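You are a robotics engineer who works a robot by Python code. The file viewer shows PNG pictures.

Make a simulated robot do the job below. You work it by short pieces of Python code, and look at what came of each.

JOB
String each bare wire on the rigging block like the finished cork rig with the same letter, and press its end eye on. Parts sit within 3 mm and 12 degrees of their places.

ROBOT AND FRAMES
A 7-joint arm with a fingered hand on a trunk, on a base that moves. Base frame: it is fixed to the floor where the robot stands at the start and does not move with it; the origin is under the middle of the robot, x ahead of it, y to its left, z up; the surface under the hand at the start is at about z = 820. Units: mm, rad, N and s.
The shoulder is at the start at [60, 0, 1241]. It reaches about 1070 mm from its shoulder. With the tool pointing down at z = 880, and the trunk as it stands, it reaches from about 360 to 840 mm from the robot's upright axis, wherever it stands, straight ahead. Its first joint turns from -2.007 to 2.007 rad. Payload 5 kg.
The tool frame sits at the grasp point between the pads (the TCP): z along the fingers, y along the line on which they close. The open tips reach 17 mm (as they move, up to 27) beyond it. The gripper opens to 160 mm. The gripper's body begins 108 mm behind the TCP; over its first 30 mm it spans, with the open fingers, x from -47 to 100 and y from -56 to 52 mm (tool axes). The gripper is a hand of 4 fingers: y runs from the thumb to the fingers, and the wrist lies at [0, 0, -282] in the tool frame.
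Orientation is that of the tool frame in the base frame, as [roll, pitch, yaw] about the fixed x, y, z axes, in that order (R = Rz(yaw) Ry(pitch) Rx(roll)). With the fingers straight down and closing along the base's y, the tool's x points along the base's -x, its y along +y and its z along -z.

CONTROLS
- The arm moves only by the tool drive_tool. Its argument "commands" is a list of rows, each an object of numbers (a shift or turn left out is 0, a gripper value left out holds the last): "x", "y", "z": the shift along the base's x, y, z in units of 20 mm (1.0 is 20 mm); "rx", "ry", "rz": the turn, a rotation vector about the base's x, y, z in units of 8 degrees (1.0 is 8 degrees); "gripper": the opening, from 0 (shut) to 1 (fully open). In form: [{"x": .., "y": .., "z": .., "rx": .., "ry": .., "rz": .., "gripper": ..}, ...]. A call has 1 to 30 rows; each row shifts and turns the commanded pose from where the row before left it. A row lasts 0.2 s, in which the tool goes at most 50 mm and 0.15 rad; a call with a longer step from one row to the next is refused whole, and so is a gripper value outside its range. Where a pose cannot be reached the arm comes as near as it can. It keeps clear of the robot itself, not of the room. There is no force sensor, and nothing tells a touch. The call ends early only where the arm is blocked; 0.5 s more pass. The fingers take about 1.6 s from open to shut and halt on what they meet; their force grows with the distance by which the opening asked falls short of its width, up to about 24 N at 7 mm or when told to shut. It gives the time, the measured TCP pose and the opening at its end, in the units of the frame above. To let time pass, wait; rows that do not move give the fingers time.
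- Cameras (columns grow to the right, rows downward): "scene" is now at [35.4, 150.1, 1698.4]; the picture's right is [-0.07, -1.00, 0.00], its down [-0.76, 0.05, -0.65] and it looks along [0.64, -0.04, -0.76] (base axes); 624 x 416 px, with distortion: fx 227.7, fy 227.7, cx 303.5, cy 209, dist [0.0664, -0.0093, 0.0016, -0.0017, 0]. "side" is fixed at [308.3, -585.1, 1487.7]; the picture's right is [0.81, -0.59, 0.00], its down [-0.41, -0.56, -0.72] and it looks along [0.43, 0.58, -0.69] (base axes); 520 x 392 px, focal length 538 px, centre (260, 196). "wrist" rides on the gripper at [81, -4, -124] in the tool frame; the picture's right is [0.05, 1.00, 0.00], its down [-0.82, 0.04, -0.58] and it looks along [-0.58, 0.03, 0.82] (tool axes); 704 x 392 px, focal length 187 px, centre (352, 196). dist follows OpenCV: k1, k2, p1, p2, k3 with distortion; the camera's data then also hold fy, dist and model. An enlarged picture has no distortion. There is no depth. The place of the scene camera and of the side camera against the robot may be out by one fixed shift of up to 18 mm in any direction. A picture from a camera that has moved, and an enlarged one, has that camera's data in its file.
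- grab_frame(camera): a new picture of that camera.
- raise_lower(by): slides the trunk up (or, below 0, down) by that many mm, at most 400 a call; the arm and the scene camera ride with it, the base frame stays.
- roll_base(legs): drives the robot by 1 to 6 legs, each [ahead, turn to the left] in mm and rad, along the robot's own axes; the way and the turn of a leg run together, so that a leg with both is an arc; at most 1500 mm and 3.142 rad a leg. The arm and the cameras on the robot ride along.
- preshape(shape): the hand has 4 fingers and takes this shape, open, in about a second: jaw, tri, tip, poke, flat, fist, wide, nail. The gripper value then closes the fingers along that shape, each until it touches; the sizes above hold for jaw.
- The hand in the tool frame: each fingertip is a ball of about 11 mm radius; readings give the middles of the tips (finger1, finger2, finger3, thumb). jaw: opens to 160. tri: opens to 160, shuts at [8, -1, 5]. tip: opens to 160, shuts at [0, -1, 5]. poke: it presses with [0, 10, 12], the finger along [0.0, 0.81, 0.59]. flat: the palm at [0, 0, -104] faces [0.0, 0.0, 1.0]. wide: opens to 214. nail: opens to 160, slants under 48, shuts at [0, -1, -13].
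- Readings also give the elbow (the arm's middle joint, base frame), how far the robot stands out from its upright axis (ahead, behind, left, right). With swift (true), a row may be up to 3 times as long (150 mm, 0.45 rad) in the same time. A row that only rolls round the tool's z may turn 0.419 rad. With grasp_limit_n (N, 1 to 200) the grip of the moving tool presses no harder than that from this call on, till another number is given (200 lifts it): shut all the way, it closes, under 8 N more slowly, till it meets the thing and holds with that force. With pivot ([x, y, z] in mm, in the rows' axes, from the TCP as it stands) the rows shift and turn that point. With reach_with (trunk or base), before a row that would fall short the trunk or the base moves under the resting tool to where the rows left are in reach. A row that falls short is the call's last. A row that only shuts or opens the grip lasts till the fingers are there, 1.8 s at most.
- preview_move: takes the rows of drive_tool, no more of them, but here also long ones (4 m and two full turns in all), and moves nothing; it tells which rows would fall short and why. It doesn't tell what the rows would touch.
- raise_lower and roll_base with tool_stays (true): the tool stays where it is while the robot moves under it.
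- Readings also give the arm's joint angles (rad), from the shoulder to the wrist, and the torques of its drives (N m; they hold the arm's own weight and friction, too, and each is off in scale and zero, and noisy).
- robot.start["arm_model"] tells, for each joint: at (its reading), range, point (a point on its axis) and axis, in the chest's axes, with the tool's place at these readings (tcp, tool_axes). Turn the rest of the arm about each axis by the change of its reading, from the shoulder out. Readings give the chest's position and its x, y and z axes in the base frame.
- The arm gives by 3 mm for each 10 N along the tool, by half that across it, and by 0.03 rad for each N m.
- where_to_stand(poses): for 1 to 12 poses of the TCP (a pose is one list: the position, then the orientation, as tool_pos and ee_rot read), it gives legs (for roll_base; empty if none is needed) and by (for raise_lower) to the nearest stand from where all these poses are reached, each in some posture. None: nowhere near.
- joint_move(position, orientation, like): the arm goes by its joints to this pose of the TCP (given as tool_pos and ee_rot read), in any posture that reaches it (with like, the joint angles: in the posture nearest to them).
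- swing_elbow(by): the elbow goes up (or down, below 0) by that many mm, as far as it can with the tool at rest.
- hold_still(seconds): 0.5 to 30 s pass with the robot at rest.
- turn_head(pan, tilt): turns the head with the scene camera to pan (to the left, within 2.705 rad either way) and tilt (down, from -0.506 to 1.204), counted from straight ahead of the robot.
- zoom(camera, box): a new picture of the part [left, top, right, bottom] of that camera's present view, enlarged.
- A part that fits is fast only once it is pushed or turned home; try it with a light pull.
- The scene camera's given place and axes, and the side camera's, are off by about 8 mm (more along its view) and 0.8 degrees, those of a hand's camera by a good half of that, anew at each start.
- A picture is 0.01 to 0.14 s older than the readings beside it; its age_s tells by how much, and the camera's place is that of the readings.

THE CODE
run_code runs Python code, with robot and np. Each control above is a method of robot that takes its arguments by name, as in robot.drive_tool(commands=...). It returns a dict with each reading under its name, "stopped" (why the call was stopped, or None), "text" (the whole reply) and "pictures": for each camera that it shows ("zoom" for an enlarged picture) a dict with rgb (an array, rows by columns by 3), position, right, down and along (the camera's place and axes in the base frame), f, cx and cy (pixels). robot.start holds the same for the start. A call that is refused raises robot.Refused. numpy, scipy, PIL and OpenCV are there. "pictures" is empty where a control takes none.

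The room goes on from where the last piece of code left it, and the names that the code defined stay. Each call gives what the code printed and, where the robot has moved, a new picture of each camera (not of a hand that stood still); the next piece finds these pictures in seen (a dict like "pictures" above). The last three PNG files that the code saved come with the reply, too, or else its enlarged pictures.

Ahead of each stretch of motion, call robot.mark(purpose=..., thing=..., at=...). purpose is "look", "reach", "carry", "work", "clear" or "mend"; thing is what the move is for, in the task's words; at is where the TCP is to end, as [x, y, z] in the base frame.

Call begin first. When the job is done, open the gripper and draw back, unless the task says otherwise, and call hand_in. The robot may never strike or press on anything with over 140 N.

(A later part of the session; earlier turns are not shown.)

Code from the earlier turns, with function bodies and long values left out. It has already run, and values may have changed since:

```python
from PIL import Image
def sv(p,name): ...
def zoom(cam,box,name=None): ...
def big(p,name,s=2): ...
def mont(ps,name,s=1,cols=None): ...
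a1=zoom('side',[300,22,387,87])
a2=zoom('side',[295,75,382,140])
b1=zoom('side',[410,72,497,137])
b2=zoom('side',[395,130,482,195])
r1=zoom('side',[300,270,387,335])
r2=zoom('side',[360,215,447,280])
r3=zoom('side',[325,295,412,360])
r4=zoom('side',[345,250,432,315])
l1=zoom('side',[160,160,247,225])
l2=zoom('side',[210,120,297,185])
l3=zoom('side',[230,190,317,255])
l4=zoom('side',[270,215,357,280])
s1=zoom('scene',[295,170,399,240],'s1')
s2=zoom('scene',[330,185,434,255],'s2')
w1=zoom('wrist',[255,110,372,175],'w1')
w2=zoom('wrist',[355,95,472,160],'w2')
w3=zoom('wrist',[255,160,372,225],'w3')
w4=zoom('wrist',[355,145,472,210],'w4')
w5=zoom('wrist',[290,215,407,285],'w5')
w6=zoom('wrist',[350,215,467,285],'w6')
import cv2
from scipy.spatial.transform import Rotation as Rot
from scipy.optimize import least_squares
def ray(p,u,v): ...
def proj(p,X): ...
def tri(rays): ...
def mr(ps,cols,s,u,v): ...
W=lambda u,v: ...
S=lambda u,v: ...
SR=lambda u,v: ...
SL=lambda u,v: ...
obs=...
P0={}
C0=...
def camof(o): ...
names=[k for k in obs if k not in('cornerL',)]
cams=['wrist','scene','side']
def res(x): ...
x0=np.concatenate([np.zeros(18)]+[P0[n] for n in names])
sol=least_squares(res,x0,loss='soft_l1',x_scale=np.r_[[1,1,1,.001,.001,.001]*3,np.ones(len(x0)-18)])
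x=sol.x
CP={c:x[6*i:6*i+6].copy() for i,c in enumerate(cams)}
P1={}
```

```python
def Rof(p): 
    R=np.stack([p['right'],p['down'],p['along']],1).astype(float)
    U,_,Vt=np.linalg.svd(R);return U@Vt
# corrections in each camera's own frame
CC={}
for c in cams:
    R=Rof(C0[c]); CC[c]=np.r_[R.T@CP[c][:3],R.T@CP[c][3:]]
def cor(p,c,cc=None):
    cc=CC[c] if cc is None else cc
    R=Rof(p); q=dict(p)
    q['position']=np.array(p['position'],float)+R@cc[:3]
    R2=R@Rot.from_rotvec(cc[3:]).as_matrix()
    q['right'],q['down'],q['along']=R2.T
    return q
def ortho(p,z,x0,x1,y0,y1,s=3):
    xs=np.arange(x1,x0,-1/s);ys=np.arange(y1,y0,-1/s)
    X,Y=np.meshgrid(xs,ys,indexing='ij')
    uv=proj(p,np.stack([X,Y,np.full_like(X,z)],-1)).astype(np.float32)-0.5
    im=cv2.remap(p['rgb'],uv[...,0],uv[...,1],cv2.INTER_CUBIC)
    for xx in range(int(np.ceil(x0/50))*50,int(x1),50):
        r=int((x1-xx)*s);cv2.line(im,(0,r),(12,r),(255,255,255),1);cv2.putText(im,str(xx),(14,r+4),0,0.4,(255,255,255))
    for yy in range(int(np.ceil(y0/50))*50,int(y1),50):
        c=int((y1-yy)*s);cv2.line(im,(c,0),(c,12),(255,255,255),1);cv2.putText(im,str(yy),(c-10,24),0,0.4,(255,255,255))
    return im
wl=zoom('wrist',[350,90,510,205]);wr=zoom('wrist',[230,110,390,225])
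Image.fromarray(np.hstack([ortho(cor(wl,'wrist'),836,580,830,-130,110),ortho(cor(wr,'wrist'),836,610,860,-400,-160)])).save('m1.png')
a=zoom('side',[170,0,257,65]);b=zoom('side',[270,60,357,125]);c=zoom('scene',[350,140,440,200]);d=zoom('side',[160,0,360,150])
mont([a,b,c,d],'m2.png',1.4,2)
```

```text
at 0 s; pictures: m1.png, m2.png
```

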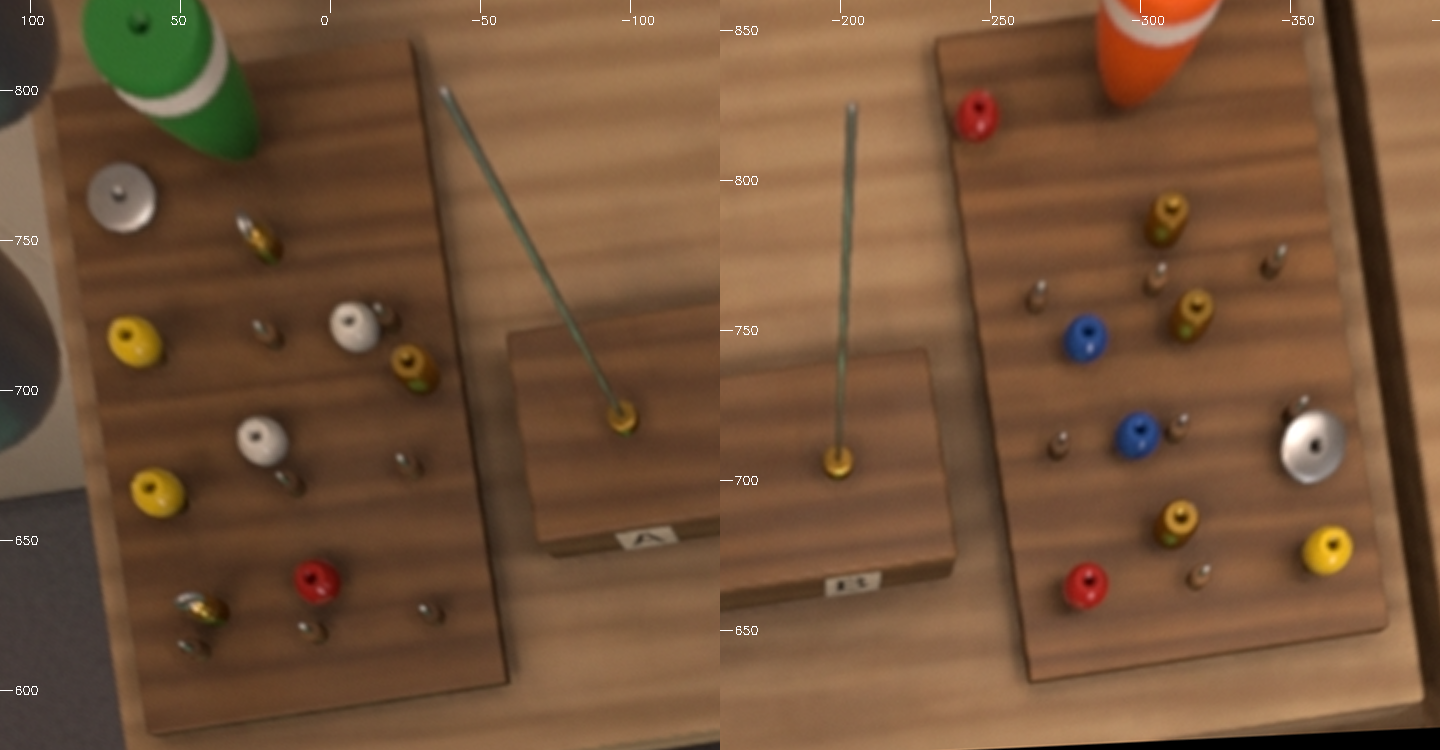

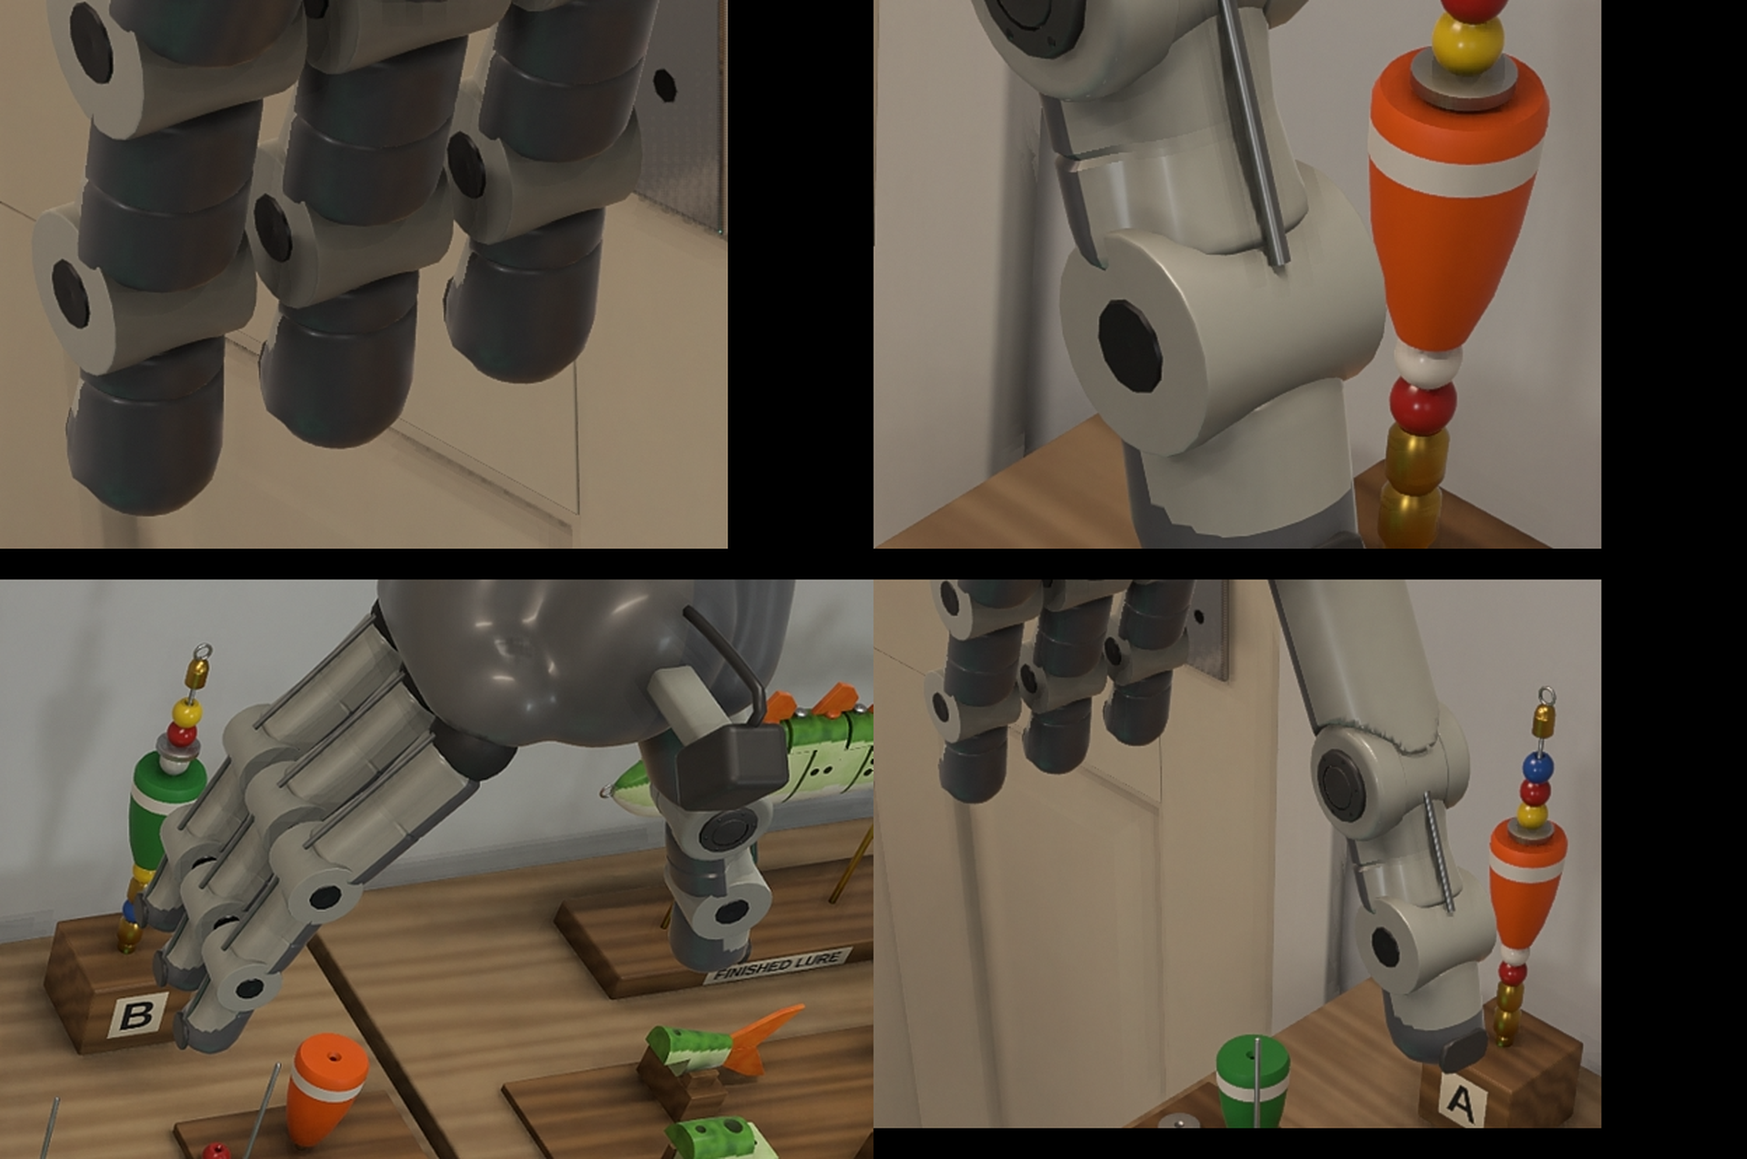

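```python
from scipy import ndimage as ndi
import time
CUR={}
def refresh(cs=('wrist','side','scene')):
    for c in cs: CUR[c]=robot.grab_frame(camera=c)['pictures'][c]
def pix(c,X):
    p=cor(CUR[c],c)
    if c=='scene':
        d=np.asarray(X,float)-p['position'];dc=Rof(p).T@d
        uv,_=cv2.projectPoints(dc[None],np.zeros(3),np.zeros(3),np.array([[p['f'],0,p['cx']],[0,p['fy'],p['cy']],[0,0,1.]]),np.array(p['dist'],float))
        return uv.ravel()
    return proj(p,X)
def zat(c,X,k=6):
    h,w=CUR[c]['rgb'].shape[:2];u,v=pix(c,X)
    bw,bh=w/k,h/k
    l=min(max(u-bw/2,0),w-bw);t=min(max(v-bh/2,0),h-bh)
    p=robot.zoom(camera=c,box=[float(l),float(t),float(l+bw),float(t+bh)])['pictures']['zoom']
    p['cam']=c
    return p
def samp(img,uv):
    uv=np.asarray(uv)-0.5
    return np.stack([ndi.map_coordinates(img[...,k],[uv[...,1],uv[...,0]],order=1,mode='nearest') for k in range(3)],-1)
def cdir(p,uv):
    uv=np.asarray(uv,float)
    d=np.stack([(uv[...,0]-p['cx'])/p['f'],(uv[...,1]-p['cy'])/p['f'],np.ones(uv.shape[:-1])],-1)
    return d/np.linalg.norm(d,axis=-1,keepdims=True)
def cpix(p,d): return np.stack([p['cx']+p['f']*d[...,0]/d[...,2],p['cy']+p['f']*d[...,1]/d[...,2]],-1)
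def conefit(D):
    n=np.linalg.lstsq(D,np.ones(len(D)),rcond=None)[0];k=np.linalg.norm(n)
    return n/k,np.arccos(min(1,1/k))
def fit_sphere(p,X,r,span=0.35,mask=None,rtol=0.12):
    q=cor(p,p['cam']);d=Rof(q).T@(np.asarray(X)-q['position']);dist=np.linalg.norm(d);a=d/dist;al=np.arcsin(r/dist);al0=al
    img=ndi.gaussian_filter(p['rgb'].astype(float),(0.7,0.7,0))
    th=np.linspace(0,2*np.pi,120,endpoint=False)
    rng=np.random.default_rng(0);pxa=1/p['f']
    for it,sp in enumerate((span*al,max(3*pxa,0.06*al),2.0*pxa)):
        e1=np.cross([0,1,0],a);e1/=np.linalg.norm(e1);e2=np.cross(a,e1)
        rr=al+np.arange(-sp-pxa,sp+pxa,pxa/4)
        U=np.cos(th)[:,None]*e1+np.sin(th)[:,None]*e2
        D=np.cos(rr)[None,:,None]*a+np.sin(rr)[None,:,None]*U[:,None,:]
        I=samp(img,cpix(p,D));G=np.linalg.norm(I[:,4:]-I[:,:-4],axis=-1)
        G=ndi.gaussian_filter1d(G,1.5,axis=1)
        j=G.argmax(1);g=G.max(1);re=rr[j+2]
        E=np.cos(re)[:,None]*a+np.sin(re)[:,None]*U
        ok=(g>5)&(j>0)&(j<G.shape[1]-1)
        if mask is not None: ok&=mask(th)
        E=E[ok]
        if len(E)<12: return None
        tol=(1.0 if it==0 else 0.6)*pxa
        best=None
        for t in range(300):
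            s=rng.choice(len(E),3,replace=False);a_,al_=conefit(E[s])
            if abs(al_/al0-1)>rtol: continue
            inl=np.abs(np.arccos(np.clip(E@a_,-1,1))-al_)<tol
            if best is None or inl.sum()>best.sum(): best=inl
        if best is None or best.sum()<10: return None
        a,al=conefit(E[best])
    return dict(d=a,al=al,n=int(best.sum()),pts=cpix(p,E[best]),uv=cpix(p,a),dist0=dist)
def crop(p,uv,half,size=260,pts=None,marks=None):
    s=size/(2*half)
    M=np.array([[s,0,size/2-s*(uv[0]-0.5)-0.5],[0,s,size/2-s*(uv[1]-0.5)-0.5]])
    im=cv2.warpAffine(p['rgb'],M,(size,size),flags=cv2.INTER_CUBIC)
    f=lambda q:(int(round(((q[0]-uv[0])*s+size/2-0.5)*16)),int(round(((q[1]-uv[1])*s+size/2-0.5)*16)))
    if pts is not None:
        for q in pts: cv2.circle(im,f(q),10,(0,255,0),-1,cv2.LINE_AA,4)
    if marks is not None:
        for q in marks: cv2.circle(im,f(q),24,(255,0,255),-1,cv2.LINE_AA,4)
    return im
refresh()
SA=lambda u,v:mr([a1,b1,a2,b2],2,1.5,u,v)
WS=lambda u,v:mr([w5,w6],2,1.2,u,v)
def cr(rs): return [(o+CP[camof(o)][:3],Rot.from_rotvec(CP[camof(o)][3:]).apply(d)) for o,d in rs]
for n,rs in {'sAblue':[SA(382,269),WS(1325,321)],'sAred':[SA(375,327),WS(1316,292)],'sAyel':[SA(368,383),WS(1307,264)],'sAred0':[SA(365,884),WS(1253,98)],'sAring':[SA(404,92),WS(1354,410)],
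 'sByel':[SA(1164,279),WS(324,353)],'sBred':[SA(1146,339),WS(326,325)],'sBblue':[SA(1120,935),WS(346,104)],'sBring':[SA(1220,93),WS(316,441)]}.items():
    X,e=tri(cr(rs));P1[n]=X;print(n,X,e)
beads=['yL1','yL2','wh1','wh2','redL','redR1','redR2','yR','bl1','bl2','sAblue','sAred','sAred0','sByel','sBblue']
MEAS=[]
def meas_beads(ns,cs,tag,P,show=True,r=7.0):
    ims=[]
    for c in cs:
        for n in ns:
            h,w=CUR[c]['rgb'].shape[:2];u,v=pix(c,P[n])
            if not(8<u<w-8 and 8<v<h-8): continue
            p=zat(c,P[n]);f=fit_sphere(p,P[n],r)
            if f is None: 
                print(c,n,'none');continue
            MEAS.append(dict(tag=tag,cam=c,name=n,pos=np.array(p['position'],float),R=Rof(p),d=f['d'],al=f['al'],n=f['n']))
            im=crop(p,f['uv'],f['al']*p['f']*1.6,150,f['pts']);cv2.putText(im,f"{n} {f['n']} {np.sin(f['al'])*f['dist0']:.2f}",(2,12),0,0.4,(255,255,255));ims.append(im)
    return ims
t=time.time()
ims=meas_beads(beads,cams,'t0',P1)
print(time.time()-t)
mont(ims,'m1.png',1,10)
```

```text
sAblue [ 914.63  -10.84 1030.18] [0.3, 0.3]
sAred [ 914.82  -10.61 1017.64] [0.1, 0.1]
sAyel [ 914.41  -10.82 1005.6 ] [0.2, 0.2]
sAred0 [914.96 -10.48 916.22] [0.0, 0.0]
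sAring [ 914.49  -10.92 1065.94] [0.3, 0.3]
sByel [ 945.1  -218.46 1029.9 ] [0.4, 0.4]
sBred [ 944.85 -218.62 1017.99] [0.3, 0.3]
sBblue [ 944.94 -218.48  900.42] [0.1, 0.1]
sBring [ 944.83 -218.5  1065.53] [0.3, 0.3]
16.27165985107422
at 0 s; pictures: m1.png
```

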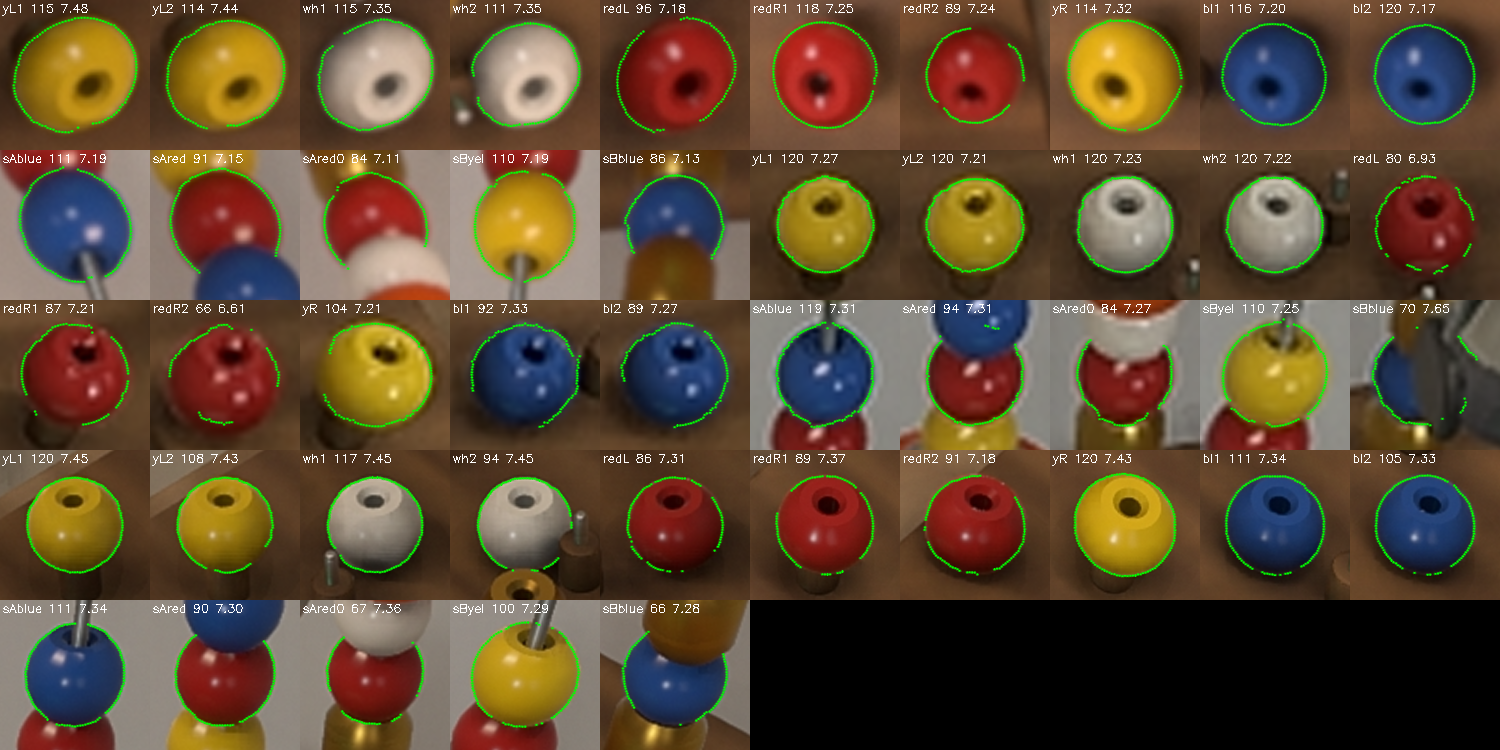

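```python
def fit_wire(p,X,L=25,r=1.1,skip=2.0,top=True):
    # X: approx top centre; returns line points (camera dirs) and top-centre dir
    q=cor(p,p['cam']);img=ndi.gaussian_filter(p['rgb'].astype(float),(0.6,0.6,0))
    X=np.asarray(X,float);dist=np.linalg.norm(X-q['position'])
    A=proj(q,X);B=proj(q,X-[0,0,L]);t=(B-A)/np.linalg.norm(B-A);n=np.array([-t[1],t[0]])
    w=np.abs((proj(q,X+r*np.cross([0,0,1],X-q['position'])/np.linalg.norm(np.cross([0,0,1],X-q['position'])))-A)@n)
    ln=np.linalg.norm(B-A);ss=np.linspace(max(skip/L*ln,2.5*w),ln,30);oo=np.arange(-6*w,6*w,0.1)
    I=samp(img,A+ss[:,None,None]*t+oo[None,:,None]*n)
    G=np.zeros(I.shape[:2]);G[:,5:-5]=np.linalg.norm(I[:,10:]-I[:,:-10],axis=-1)
    k=int(round(w*10));Sg=np.zeros_like(G);Sg[:,k:-k]=np.sqrt(G[:,:-2*k]*G[:,2*k:])
    Sg=ndi.gaussian_filter1d(Sg,4,axis=1)
    j0=Sg.mean(0).argmax();m=int(max(15,k*0.6));lo=max(j0-m,0)
    c=oo[lo+Sg[:,lo:j0+m].argmax(1)]
    co=np.polyfit(ss,c,1)
    for _ in range(3):
        e=c-np.polyval(co,ss);ok=np.abs(e)<=max(0.25,1.5*np.median(np.abs(e)));co=np.polyfit(ss[ok],c[ok],1)
    L0=lambda s:A+np.multiply.outer(s,t)+np.multiply.outer(np.polyval(co,s),n)
    s2=np.arange(-7*w,7*w,0.1);pr=np.mean([samp(img,L0(s2)+o*w*n) for o in(-.25,0,.25)],0)
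    bg=np.median(pr[:int(len(pr)*0.2)],0);dv=np.linalg.norm(pr-bg,axis=1)
    g=np.zeros(len(pr));g[5:-5]=np.linalg.norm(pr[10:]-pr[:-10],axis=1)
    i0=np.argmax(dv>max(14,0.3*np.median(dv[-20:])));i=i0-10+np.argmax(g[max(i0-10,0):i0+15]) if i0>=10 else i0
    el=abs((X-q['position'])[2])/dist
    st=s2[i]+w*el*0.85
    return dict(top=cdir(p,L0(st)),l0=cdir(p,L0(ss[0])),l1=cdir(p,L0(ss[-1])),uv=L0(st),pts=L0(ss),w=w)
WM=[]
def meas_wires(cs,tag,ws='AB',P=None):
    ims=[]
    for c in cs:
        for w_ in ws:
            X=(P or P1)['w%stop'%w_];p=zat(c,X-[0,0,8]);f=fit_wire(p,X)
            WM.append(dict(tag=tag,cam=c,name='w%stop'%w_,pos=np.array(p['position'],float),R=Rof(p),top=f['top'],l0=f['l0'],l1=f['l1']))
            ims.append(crop(p,f['uv'],f['w']*9,220,f['pts'],[f['uv']]))
    return ims
ims=meas_wires(cams,'t0')
mont(ims,'m1.png',1,6)
def eul(psi): 
    R=Rot.from_euler('z',psi,degrees=True)*Rot.from_matrix(np.diag([-1.,1,-1]));return R
print(robot.where_to_stand(poses=[[830,-296,885,*eul(0).as_euler('xyz')],[627,41,840,*eul(0).as_euler('xyz')],[686,-100,1110,*eul(0).as_euler('xyz')],[819,-246,840,*eul(0).as_euler('xyz')],[830,-296,1100,*eul(0).as_euler('xyz')]])['text'])
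for ps in (45,90,-90,-180):
    print(ps,robot.preview_move(commands=[dict(x=0,y=-6,z=-10,rz=ps/8/2),dict(rz=ps/8/2)])['text'])
```

```text
legs: [[0.0, -0.321], [237.2, 0.0], [0.0, 0.321]]
by: 0.0
45 every row is in reach
fingertips at the last pose, as now bent (base frame): [[515.0, -266.0, 982.0], [536.0, -245.0, 982.0], [557.0, -224.0, 982.0], [665.0, -374.0, 985.0]]
90 would fall short: row 2 (row 2: joint 7 at its end (1 is at the shoulder); short by 0.0 mm and 0.419 rad; another posture of the arm reaches the last pose; with reach_with the robot looks for a place from which the rows are in reach)
fingertips at the last pose, as now bent (base frame): [[510.0, -339.0, 982.0], [510.0, -309.0, 982.0], [510.0, -279.0, 982.0], [692.0, -309.0, 985.0]]
-90 every row is in reach
fingertips at the last pose, as now bent (base frame): [[690.0, -279.0, 982.0], [690.0, -309.0, 982.0], [690.0, -339.0, 982.0], [508.0, -309.0, 985.0]]
-180 every row is in reach
fingertips at the last pose, as now bent (base frame): [[630.0, -399.0, 982.0], [600.0, -399.0, 982.0], [570.0, -399.0, 982.0], [600.0, -217.0, 985.0]]
at 0 s; pictures: scene, wrist, side, m1.png
```

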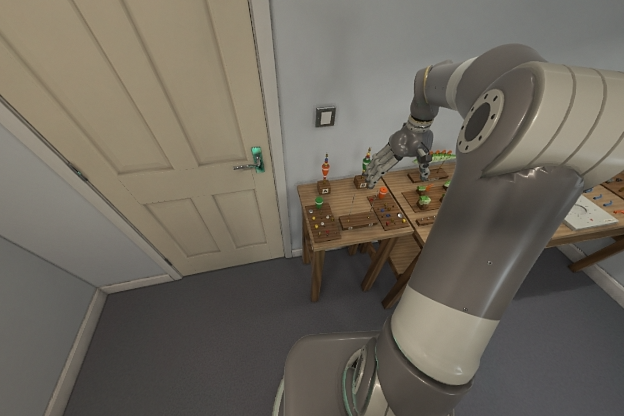

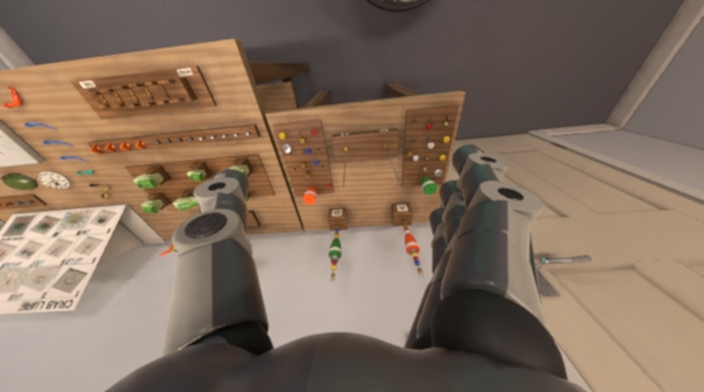

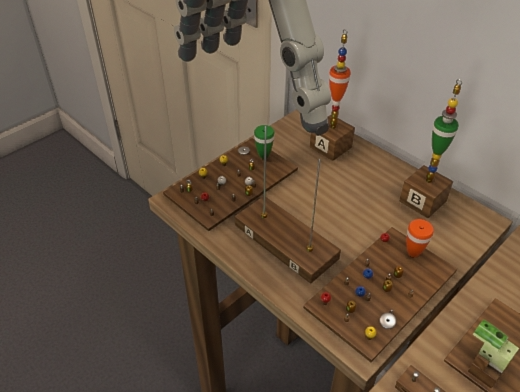

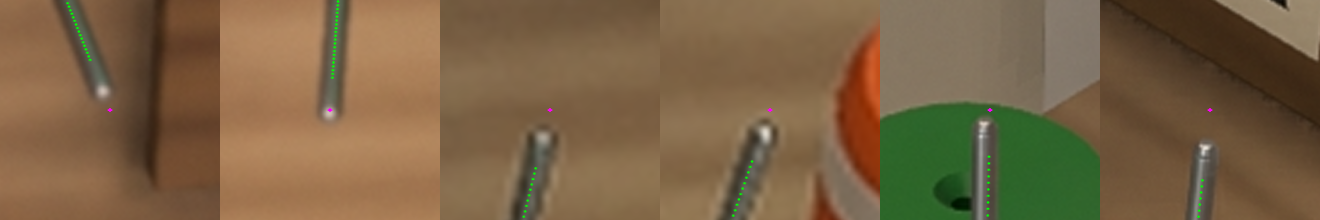

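```python
def fit_wire(p,X,L=25,r=1.1,skip=2.0):
    q=cor(p,p['cam']);img=ndi.gaussian_filter(p['rgb'].astype(float),(0.5,0.5,0))
    X=np.asarray(X,float);dist=np.linalg.norm(X-q['position'])
    A=proj(q,X);B=proj(q,X-[0,0,L]);t=(B-A)/np.linalg.norm(B-A);n=np.array([-t[1],t[0]])
    sd=np.cross([0,0,1],X-q['position']);sd/=np.linalg.norm(sd)
    w=np.abs((proj(q,X+r*sd)-A)@n)
    ln=np.linalg.norm(B-A);ss=np.linspace(min(max(skip/L*ln,2.5*w),0.6*ln),ln,30);oo=np.arange(-7*w,7*w,0.1)
    I=samp(img,A+ss[:,None,None]*t+oo[None,:,None]*n)
    # opponent colour: the wire is grey, wood and corks are not
    sat=np.abs(I[...,0]-I[...,1])+0.5*np.abs(I[...,1]-I[...,2])
    sat=sat/(I.sum(-1)+30)
    k=int(round(w*10));box=ndi.uniform_filter1d(sat,2*k,axis=1);side=ndi.uniform_filter1d(sat,k,axis=1)
    m=int(1.6*k);Sg=np.zeros_like(sat);Sg[:,m:-m]=np.minimum(side[:,:-2*m],side[:,2*m:])-box[:,m:-m]
    j0=np.median(Sg,0).argmax();mm=int(max(12,k*0.8));lo=max(j0-mm,0)
    jj=lo+Sg[:,lo:j0+mm].argmax(1);c=[]
    for i,j in enumerate(jj):
        s=sat[i];mid=s[max(j-k//2,0):j+k//2].mean();es=[]
        for sg in(-1,1):
            jo=int(np.clip(j+sg*int(1.9*k),0,len(s)-1));th=(s[jo]+mid)/2;a=jo
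            while a!=j and s[a]>th: a-=sg
            es.append(oo[a])
        c.append(np.mean(es))
    c=np.array(c);co=np.array([0,np.median(c)])
    for _ in range(4):
        e=c-np.polyval(co,ss);ok=np.abs(e)<=max(0.3,1.5*np.median(np.abs(e)));co=np.polyfit(ss[ok],c[ok],1)
    L0=lambda s:A+np.multiply.outer(s,t)+np.multiply.outer(np.polyval(co,s),n)
    wt=np.linalg.norm(proj(q,X+r*np.cross(sd,(X-q['position'])/dist))-A)
    s2=np.arange(-4*wt,3*wt,0.1);pr=np.mean([samp(img,L0(s2)+o*w*n) for o in(-.3,0,.3)],0)
    st_=(np.abs(pr[...,0]-pr[...,1])+0.5*np.abs(pr[...,1]-pr[...,2]))/(pr.sum(-1)+30)
    th=(np.median(st_[:15])+np.median(st_[-25:]))/2;i=np.argmax(st_<th)
    st=s2[i]+wt   # centre of the rounded tip
    return dict(top=cdir(p,L0(st)),l0=cdir(p,L0(ss[0])),l1=cdir(p,L0(ss[-1])),uv=L0(st),pts=L0(ss),w=w)
WM=[]
P1['wAtop'][2]=1027.5
ims=meas_wires(cams,'t0')
mont(ims,'m1.png',1.2,6)
```

```text
at 0 s; pictures: m1.png
```

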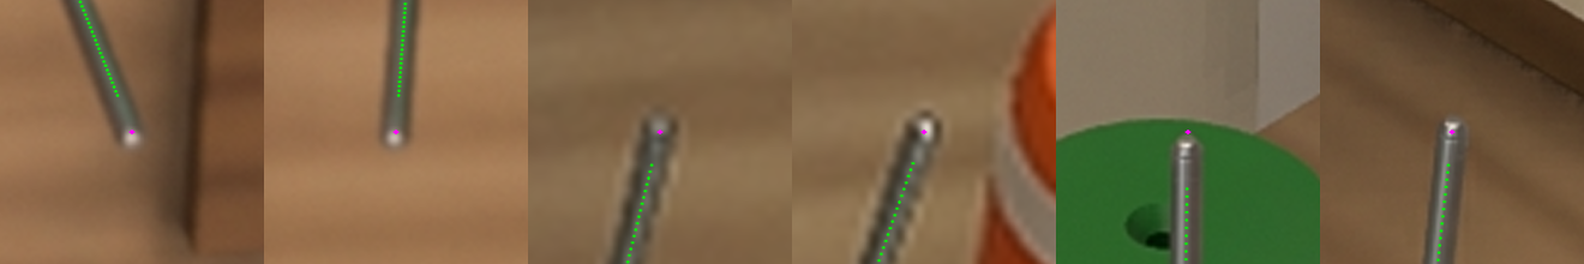

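```python
p=cor(zoom('scene',[260,230,440,350],'fl'),'scene')
im=p['rgb'].copy()
for xx in range(300,800,100):
    pts=proj(p,np.array([[xx,y,0] for y in np.linspace(-400,400,9)])).astype(np.int32)
    cv2.polylines(im,[pts],False,(255,255,0),1);cv2.putText(im,str(xx),tuple(int(a) for a in pts[7]),0,0.4,(255,255,255))
Image.fromarray(im).save('m1.png')
print(robot.start['stands out'])
```

```text
[666.0, 302.0, 345.0, 345.0]
at 0 s; pictures: fl.png, m1.png
```

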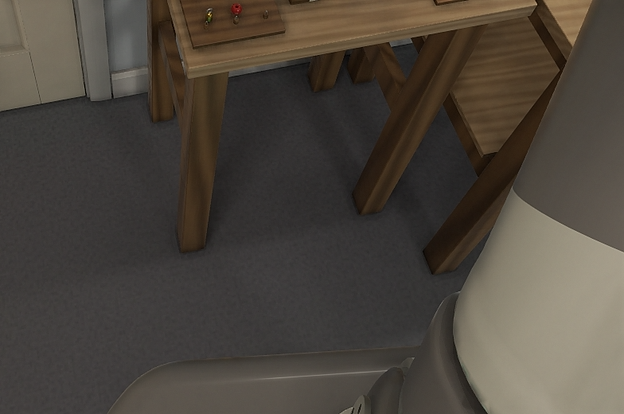

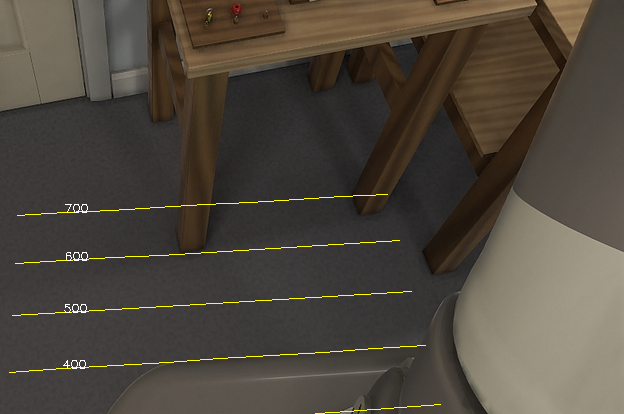

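```python
robot.mark(purpose='reach',thing='brass weight for wire A',at=[752,-316,846])
r=robot.preshape(shape='tip');print(r['text'])
r=robot.roll_base(legs=[[150,0]]);print(r['text'])
LAST=r
```

```text
time: 0.9
tool_pos: [599.7, -187.9, 1190.2]
ee_rot: [-3.14, 0.001, 3.141]
finger_gap: 160.2
shape: tip
fingertips: [[30.6, 118.0, -9.7], [0.5, 90.4, 7.0], [-30.3, 118.7, -8.6], [0.1, -93.4, 3.4]]
joint angles: [0.48, 0.421, 0.19, 1.534, -0.487, 1.414, -2.25]
joint torques: [2.12, -17.03, 1.56, -8.04, 0.17, 0.04, -0.05]
elbow: [235.9, -80.5, 1575.8]
trunk travel left (down, up): [-850.0, 140.0]
robot x, y, heading: [-1.6, 2.0, 0.001]
stands out: [666.0, 302.0, 345.0, 345.0]
chest position: [1.0, -0.2, 1241.3]
chest axes: [[1.0, 0.0, -0.0001], [0.0, 1.0, 0.0], [0.0001, 0.0, 1.0]]
head pan, tilt: [-0.068, 0.869]
time: 2.5
tool_pos: [751.5, -188.5, 1188.6]
ee_rot: [-3.14, 0.001, 3.141]
finger_gap: 160.2
shape: tip
fingertips: [[30.2, 122.0, -13.5], [0.5, 90.4, 7.0], [-30.1, 122.1, -13.4], [0.1, -93.4, 3.4]]
joint angles: [0.48, 0.421, 0.19, 1.534, -0.487, 1.414, -2.25]
joint torques: [1.85, -17.53, 1.5, -8.6, -0.05, 0.14, 0.03]
elbow: [386.2, -81.1, 1576.7]
trunk travel left (down, up): [-850.0, 140.0]
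robot x, y, heading: [152.6, 1.5, 0.0]
stands out: [667.0, 302.0, 345.0, 345.0]
chest position: [151.9, 0.0, 1241.6]
chest axes: [[1.0, 0.0, -0.0007], [0.0, 1.0, 0.0], [0.0007, 0.0, 1.0]]
head pan, tilt: [-0.068, 0.869]
at 3 s; pictures: scene, wrist, side
```

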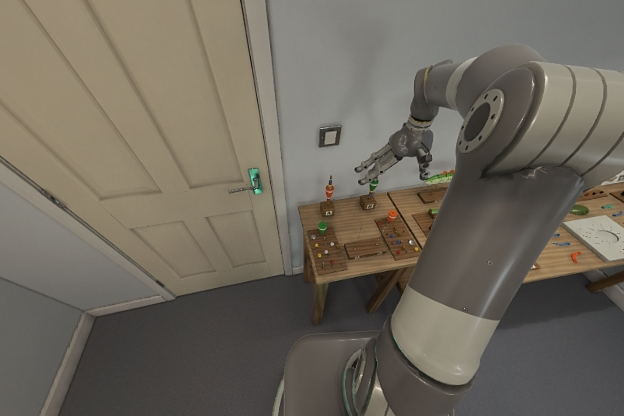

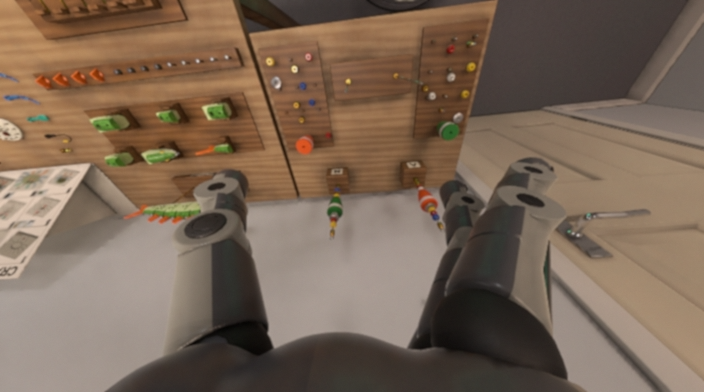

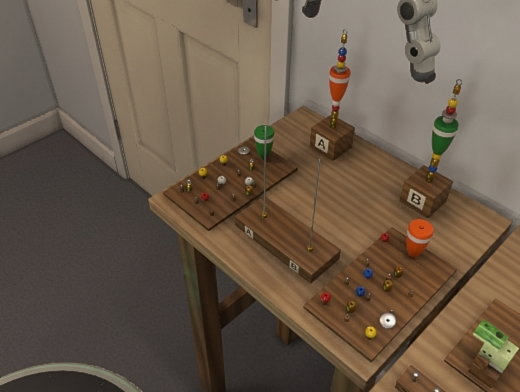

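```python
refresh()
for c in cams: print(c,{a:b for a,b in CUR[c].items() if a in('position',)},np.array2string(Rof(CUR[c]).T.ravel(),precision=4))
ims=meas_beads(beads,cams[:2],'t1',P1)
mont(ims,'m1.png',1,10)
ims=meas_wires(cams[:2],'t1');mont(ims,'m2.png',1,6)
def Rtool(r): return Rot.from_euler('xyz',r['ee_rot']).as_matrix()
for r,p in((robot.start,robot.start['pictures']['wrist']),(LAST,CUR['wrist'])):
    print(Rtool(r).T@(p['position']-np.array(r['tool_pos'])), r['tool_pos'],r['ee_rot'])
print(LAST.keys())
```

```text
wrist {'position': array([ 670. , -193.7, 1312.9])} [-0.0515  0.9987 -0.0005  0.8164  0.0424  0.5759  0.5752  0.0292 -0.8175]
scene {'position': array([ 187. ,  150. , 1698.4])} [-0.0684 -0.9977  0.     -0.7625  0.0522 -0.6448  0.6433 -0.0441 -0.7643]
side {'position': array([ 308.3, -585.1, 1487.7])} [ 0.8056 -0.5924  0.     -0.4104 -0.5581 -0.7212  0.4273  0.581  -0.6927]
[  81.57   -5.45 -124.37] [599.6, -187.9, 1190.2] [-3.14, 0.001, 3.141]
[  81.37   -5.45 -124.37] [751.5, -188.5, 1188.6] [-3.14, 0.001, 3.141]
dict_keys(['stopped', 'text', 'time', 'tool_pos', 'ee_rot', 'finger_gap', 'shape', 'fingertips', 'joint angles', 'joint torques', 'elbow', 'trunk travel left (down, up)', 'robot x, y, heading', 'stands out', 'chest position', 'chest axes', 'head pan, tilt', 'pictures'])
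at 3 s; pictures: m1.png, m2.png
```

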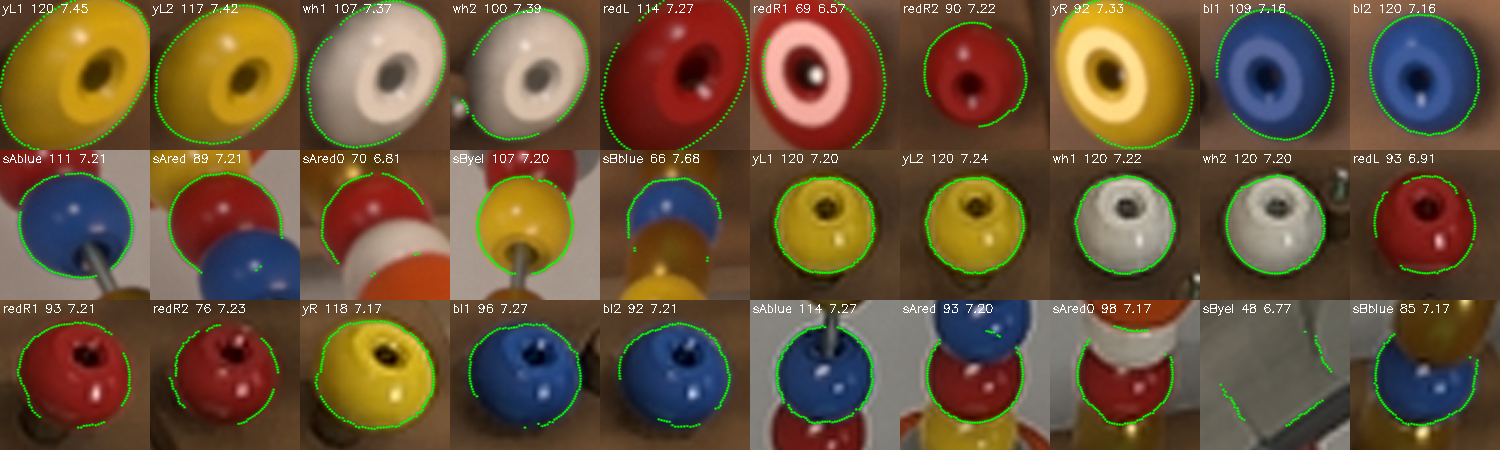

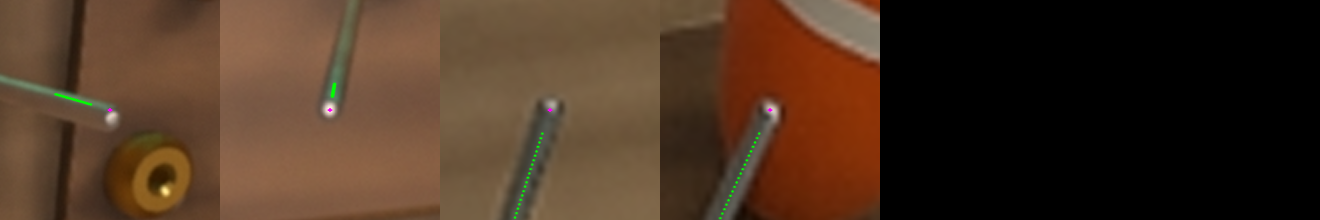

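```python
MEAS=[m for m in MEAS if m['n']>=75 and not(m['tag']=='t1' and m['cam']=='wrist' and m['name'] in('redR1','sAred0','sBblue'))]
WM=[m for m in WM if not(m['tag']=='t1' and m['cam']=='wrist' and m['name']=='wAtop')]
for m in WM: m['wt']=0 if (m['cam']=='side' and m['name']=='wAtop') else 1
def vpose(m,cc,dv):
    R=m['R'];pos=m['pos']+R@cc[:3]+dv[:3]
    return pos,Rot.from_rotvec(dv[3:]).as_matrix()@R@Rot.from_rotvec(cc[3:]).as_matrix()
def BA(verbose=True):
    global CC,VP
    pts=sorted({m['name'] for m in MEAS}|{m['name'] for m in WM})
    views=sorted({(m['tag'],m['cam']) for m in MEAS+WM if m['cam']!='side'})
    ip={n:18+3*i for i,n in enumerate(pts)};o=18+3*len(pts);iv={v:o+6*i for i,v in enumerate(views)}
    x0=np.r_[np.concatenate([CC[c] for c in cams]),np.concatenate([P1[n] for n in pts]),np.zeros(6*len(views))]
    sc=np.r_[[1,1,1,.002,.002,.002]*3,np.ones(3*len(pts)),[1,1,1,.002,.002,.002]*len(views)]
    def res(x,lab=None):
        cc={c:x[6*i:6*i+6] for i,c in enumerate(cams)};out=[];cache={}
        def gp(m):
            k=(m['tag'],m['cam'])
            if k not in cache: cache[k]=vpose(m,cc[m['cam']],x[iv[k]:iv[k]+6] if k in iv else np.zeros(6))
            return cache[k]
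        X=lambda n:x[ip[n]:ip[n]+3]
        rob=lambda e:e/np.sqrt(np.sqrt(1+(e@e)/4))
        for m in MEAS:
            pos,R=gp(m);e=np.cross(X(m['name'])-pos,R@m['d']);out+=list(rob(e/0.1))
            if lab is not None: lab.append((m['tag'],m['cam'],m['name'],round(float(np.linalg.norm(e)),2),round(float(np.sin(m['al'])*np.linalg.norm(X(m['name'])-pos)),2)))
        for m in WM:
            pos,R=gp(m);W_=X(m['name']);es=[]
            for k in('l0','l1'):
                d=R@m[k];n=np.cross(d,[0,0,1]);n/=np.linalg.norm(n);es.append((W_-pos)@n)
            e=np.cross(W_-pos,R@m['top'])
            out+=list(rob(np.array(es)/0.12))+list(rob(e/0.4*m.get('wt',1)))
            if lab is not None: lab.append((m['tag'],m['cam'],m['name'],np.round(es,2),round(float(np.linalg.norm(e)),2)))
        for c,s,a in(('wrist',2.5,0.005),('scene',9,0.009),('side',9,0.009)): out+=list(cc[c][:3]/s)+list(cc[c][3:]/a)
        for v in views: out+=list(x[iv[v]:iv[v]+3]/0.6)+list(x[iv[v]+3:iv[v]+6]/0.002)
        for grp in(['wh1','wh2','redL','redR2','bl1','bl2'],['yL1','yL2','redR1','yR'],['wAtop','wBtop'],['sAblue','sByel']):
            z=np.array([X(n)[2] for n in grp]);out+=list((z-z.mean())/0.08)
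        out+=list((X('sAblue')[:2]-X('sAred0')[:2])/0.3)+list((X('sByel')[:2]-X('sBblue')[:2])/0.3)
        return np.array(out)
    s=least_squares(res,x0,x_scale=sc,method='lm' );x=s.x
    CC={c:x[6*i:6*i+6].copy() for i,c in enumerate(cams)};VP={v:x[iv[v]:iv[v]+6].copy() for v in views}
    for n in pts: P1[n]=x[ip[n]:ip[n]+3].copy()
    lab=[];res(x,lab)
    if verbose:
        for c in cams: print(c,CC[c][:3],np.degrees(CC[c][3:]))
        for v in views: print(v,VP[v][:3],VP[v][3:]*1000)
        for n in pts: print(n,P1[n])
        print([l for l in lab if np.max(np.abs(l[3]))>0.2]); print('median',np.median([np.max(np.abs(l[3])) for l in lab]))
    return lab
lab=BA()
print([(l[1],l[2],l[4]) for l in lab if l[0]=='t0' and l[1]!='scene'])
```

```text
wrist [ 0.65 -1.24 -0.05] [ 0.05 -0.18  0.16]
scene [  3.48 -12.81  -0.47] [-0.12 -0.52 -0.39]
side [ 5.64  0.18 -0.53] [-0.44  0.27 -0.16]
('t0', 'scene') [-0.1   0.19  0.03] [0.03 0.19 0.26]
('t0', 'wrist') [ 0.09 -0.25 -0.7 ] [-0.11  1.74  0.02]
('t1', 'scene') [ 0.14 -0.21  0.01] [ 0.1  -0.1   0.28]
('t1', 'wrist') [-0.15  0.29  0.66] [-0.05 -1.61 -0.68]
bl1 [ 714.11 -300.32  832.31]
bl2 [ 746.48 -283.    832.32]
redL [635.52   4.13 832.34]
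redR1 [ 661.47 -281.6   840.22]
redR2 [ 820.42 -246.7   832.3 ]
sAblue [ 915.77  -10.94 1026.85]
sAred [ 915.75  -10.92 1014.66]
sAred0 [915.92 -10.9  912.52]
sBblue [ 946.22 -219.47  896.83]
sByel [ 946.34 -219.43 1026.87]
wAtop [ 685.46 -100.67 1025.54]
wBtop [ 700.05 -199.95 1025.55]
wh1 [682.54  22.46 832.29]
wh2 [720.64  -8.61 832.3 ]
yL1 [662.97  53.38 840.24]
yL2 [712.6   60.69 840.28]
yR [ 673.17 -361.13  840.28]
[('t0', 'scene', 'redL', 0.22, 6.97)]
median 0.05
[('wrist', 'yL1', 7.51), ('wrist', 'yL2', 7.48), ('wrist', 'wh1', 7.39), ('wrist', 'wh2', 7.38), ('wrist', 'redL', 7.23), ('wrist', 'redR1', 7.29), ('wrist', 'redR2', 7.28), ('wrist', 'yR', 7.35), ('wrist', 'bl1', 7.23), ('wrist', 'bl2', 7.21), ('wrist', 'sAblue', 7.22), ('wrist', 'sAred', 7.17), ('wrist', 'sAred0', 7.13), ('wrist', 'sByel', 7.21), ('wrist', 'sBblue', 7.16), ('side', 'yL1', 7.49), ('side', 'yL2', 7.47), ('side', 'wh1', 7.49), ('side', 'wh2', 7.5), ('side', 'redL', 7.36), ('side', 'redR1', 7.42), ('side', 'redR2', 7.24), ('side', 'yR', 7.49), ('side', 'bl1', 7.4), ('side', 'bl2', 7.39), ('side', 'sAblue', 7.38), ('side', 'sAred', 7.33), ('side', 'sByel', 7.33), ('wrist', 'wAtop', 0.1), ('wrist', 'wBtop', 0.03), ('side', 'wAtop', 1.69), ('side', 'wBtop', 0.18)]
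at 3 s; pictures: none, as the robot has not moved
```

```python
for n in ['green','orange','washL','eye1','eye2','brL','br1top','br2top','br3top','washR']:
    P1[n]=tri([(lambda c,o,d:(lambda R,q:(q['position'],Rof(q)@(R.T@d)))(Rof(C0[c]),cor(C0[c],c)))(camof(o),o,d) for o,d in obs[n]])[0]
    print(n,P1[n])
def view(c,X,half=14,size=380,p=None,dv=None):
    # virtual upright view centred on X, scale size/(2*half) px per mm
    p=p or zat(c,X);q=cor(p,c);X=np.asarray(X,float);d=X-q['position'];d/=np.linalg.norm(d)
    e1=np.cross(d,[0,0,1]);e1/=np.linalg.norm(e1);e2=np.cross(d,e1)
    g=(np.arange(size)+0.5-size/2)*2*half/size
    G=X+g[None,:,None]*e1+g[:,None,None]*e2
    uv=(proj(q,G)-0.5).astype(np.float32)
    im=cv2.remap(p['rgb'],uv[...,0],uv[...,1],cv2.INTER_CUBIC)
    for k in range(-int(half),int(half)+1):
        a=int(size/2+k*size/2/half);l=10 if k%5==0 else 4
        cv2.line(im,(a,0),(a,l),(255,255,255));cv2.line(im,(0,a),(l,a),(255,255,255))
    cv2.putText(im,'%s el%.0f az%.0f'%(c,np.degrees(np.arcsin(-d[2])),np.degrees(np.arctan2(d[1],d[0]))),(14,size-6),0,0.45,(255,255,255))
    return im
ims=[view('side',P1['br1top']-[0,0,7]),view('side',P1['eye1']+[0,0,5]),view('side',P1['eye2']+[0,0,5]),view('side',P1['washL']),
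view('side',P1['washR'],18),view('scene',P1['washR'],18),view('wrist',P1['washR'],18),view('side',[915.8,-10.9,1054],18),
view('side',P1['orange']-[0,0,28],42),view('side',P1['green']-[0,0,28],42),view('side',P1['redR1']),view('side',[668,-320,833])]
mont(ims,'m1.png',1,4)
```

```text
green [782.33  30.14 894.93]
orange [ 830.75 -297.32  894.26]
washL [765.93  71.08 831.47]
eye1 [626.86  41.25 831.29]
eye2 [749.54  21.96 831.73]
brL [705.51 -29.75 835.98]
br1top [ 684.   -312.18  841.34]
br2top [ 752.37 -317.8   841.84]
br3top [ 784.97 -309.32  841.27]
washR [ 710.38 -359.36  833.96]
at 3 s; pictures: m1.png
```

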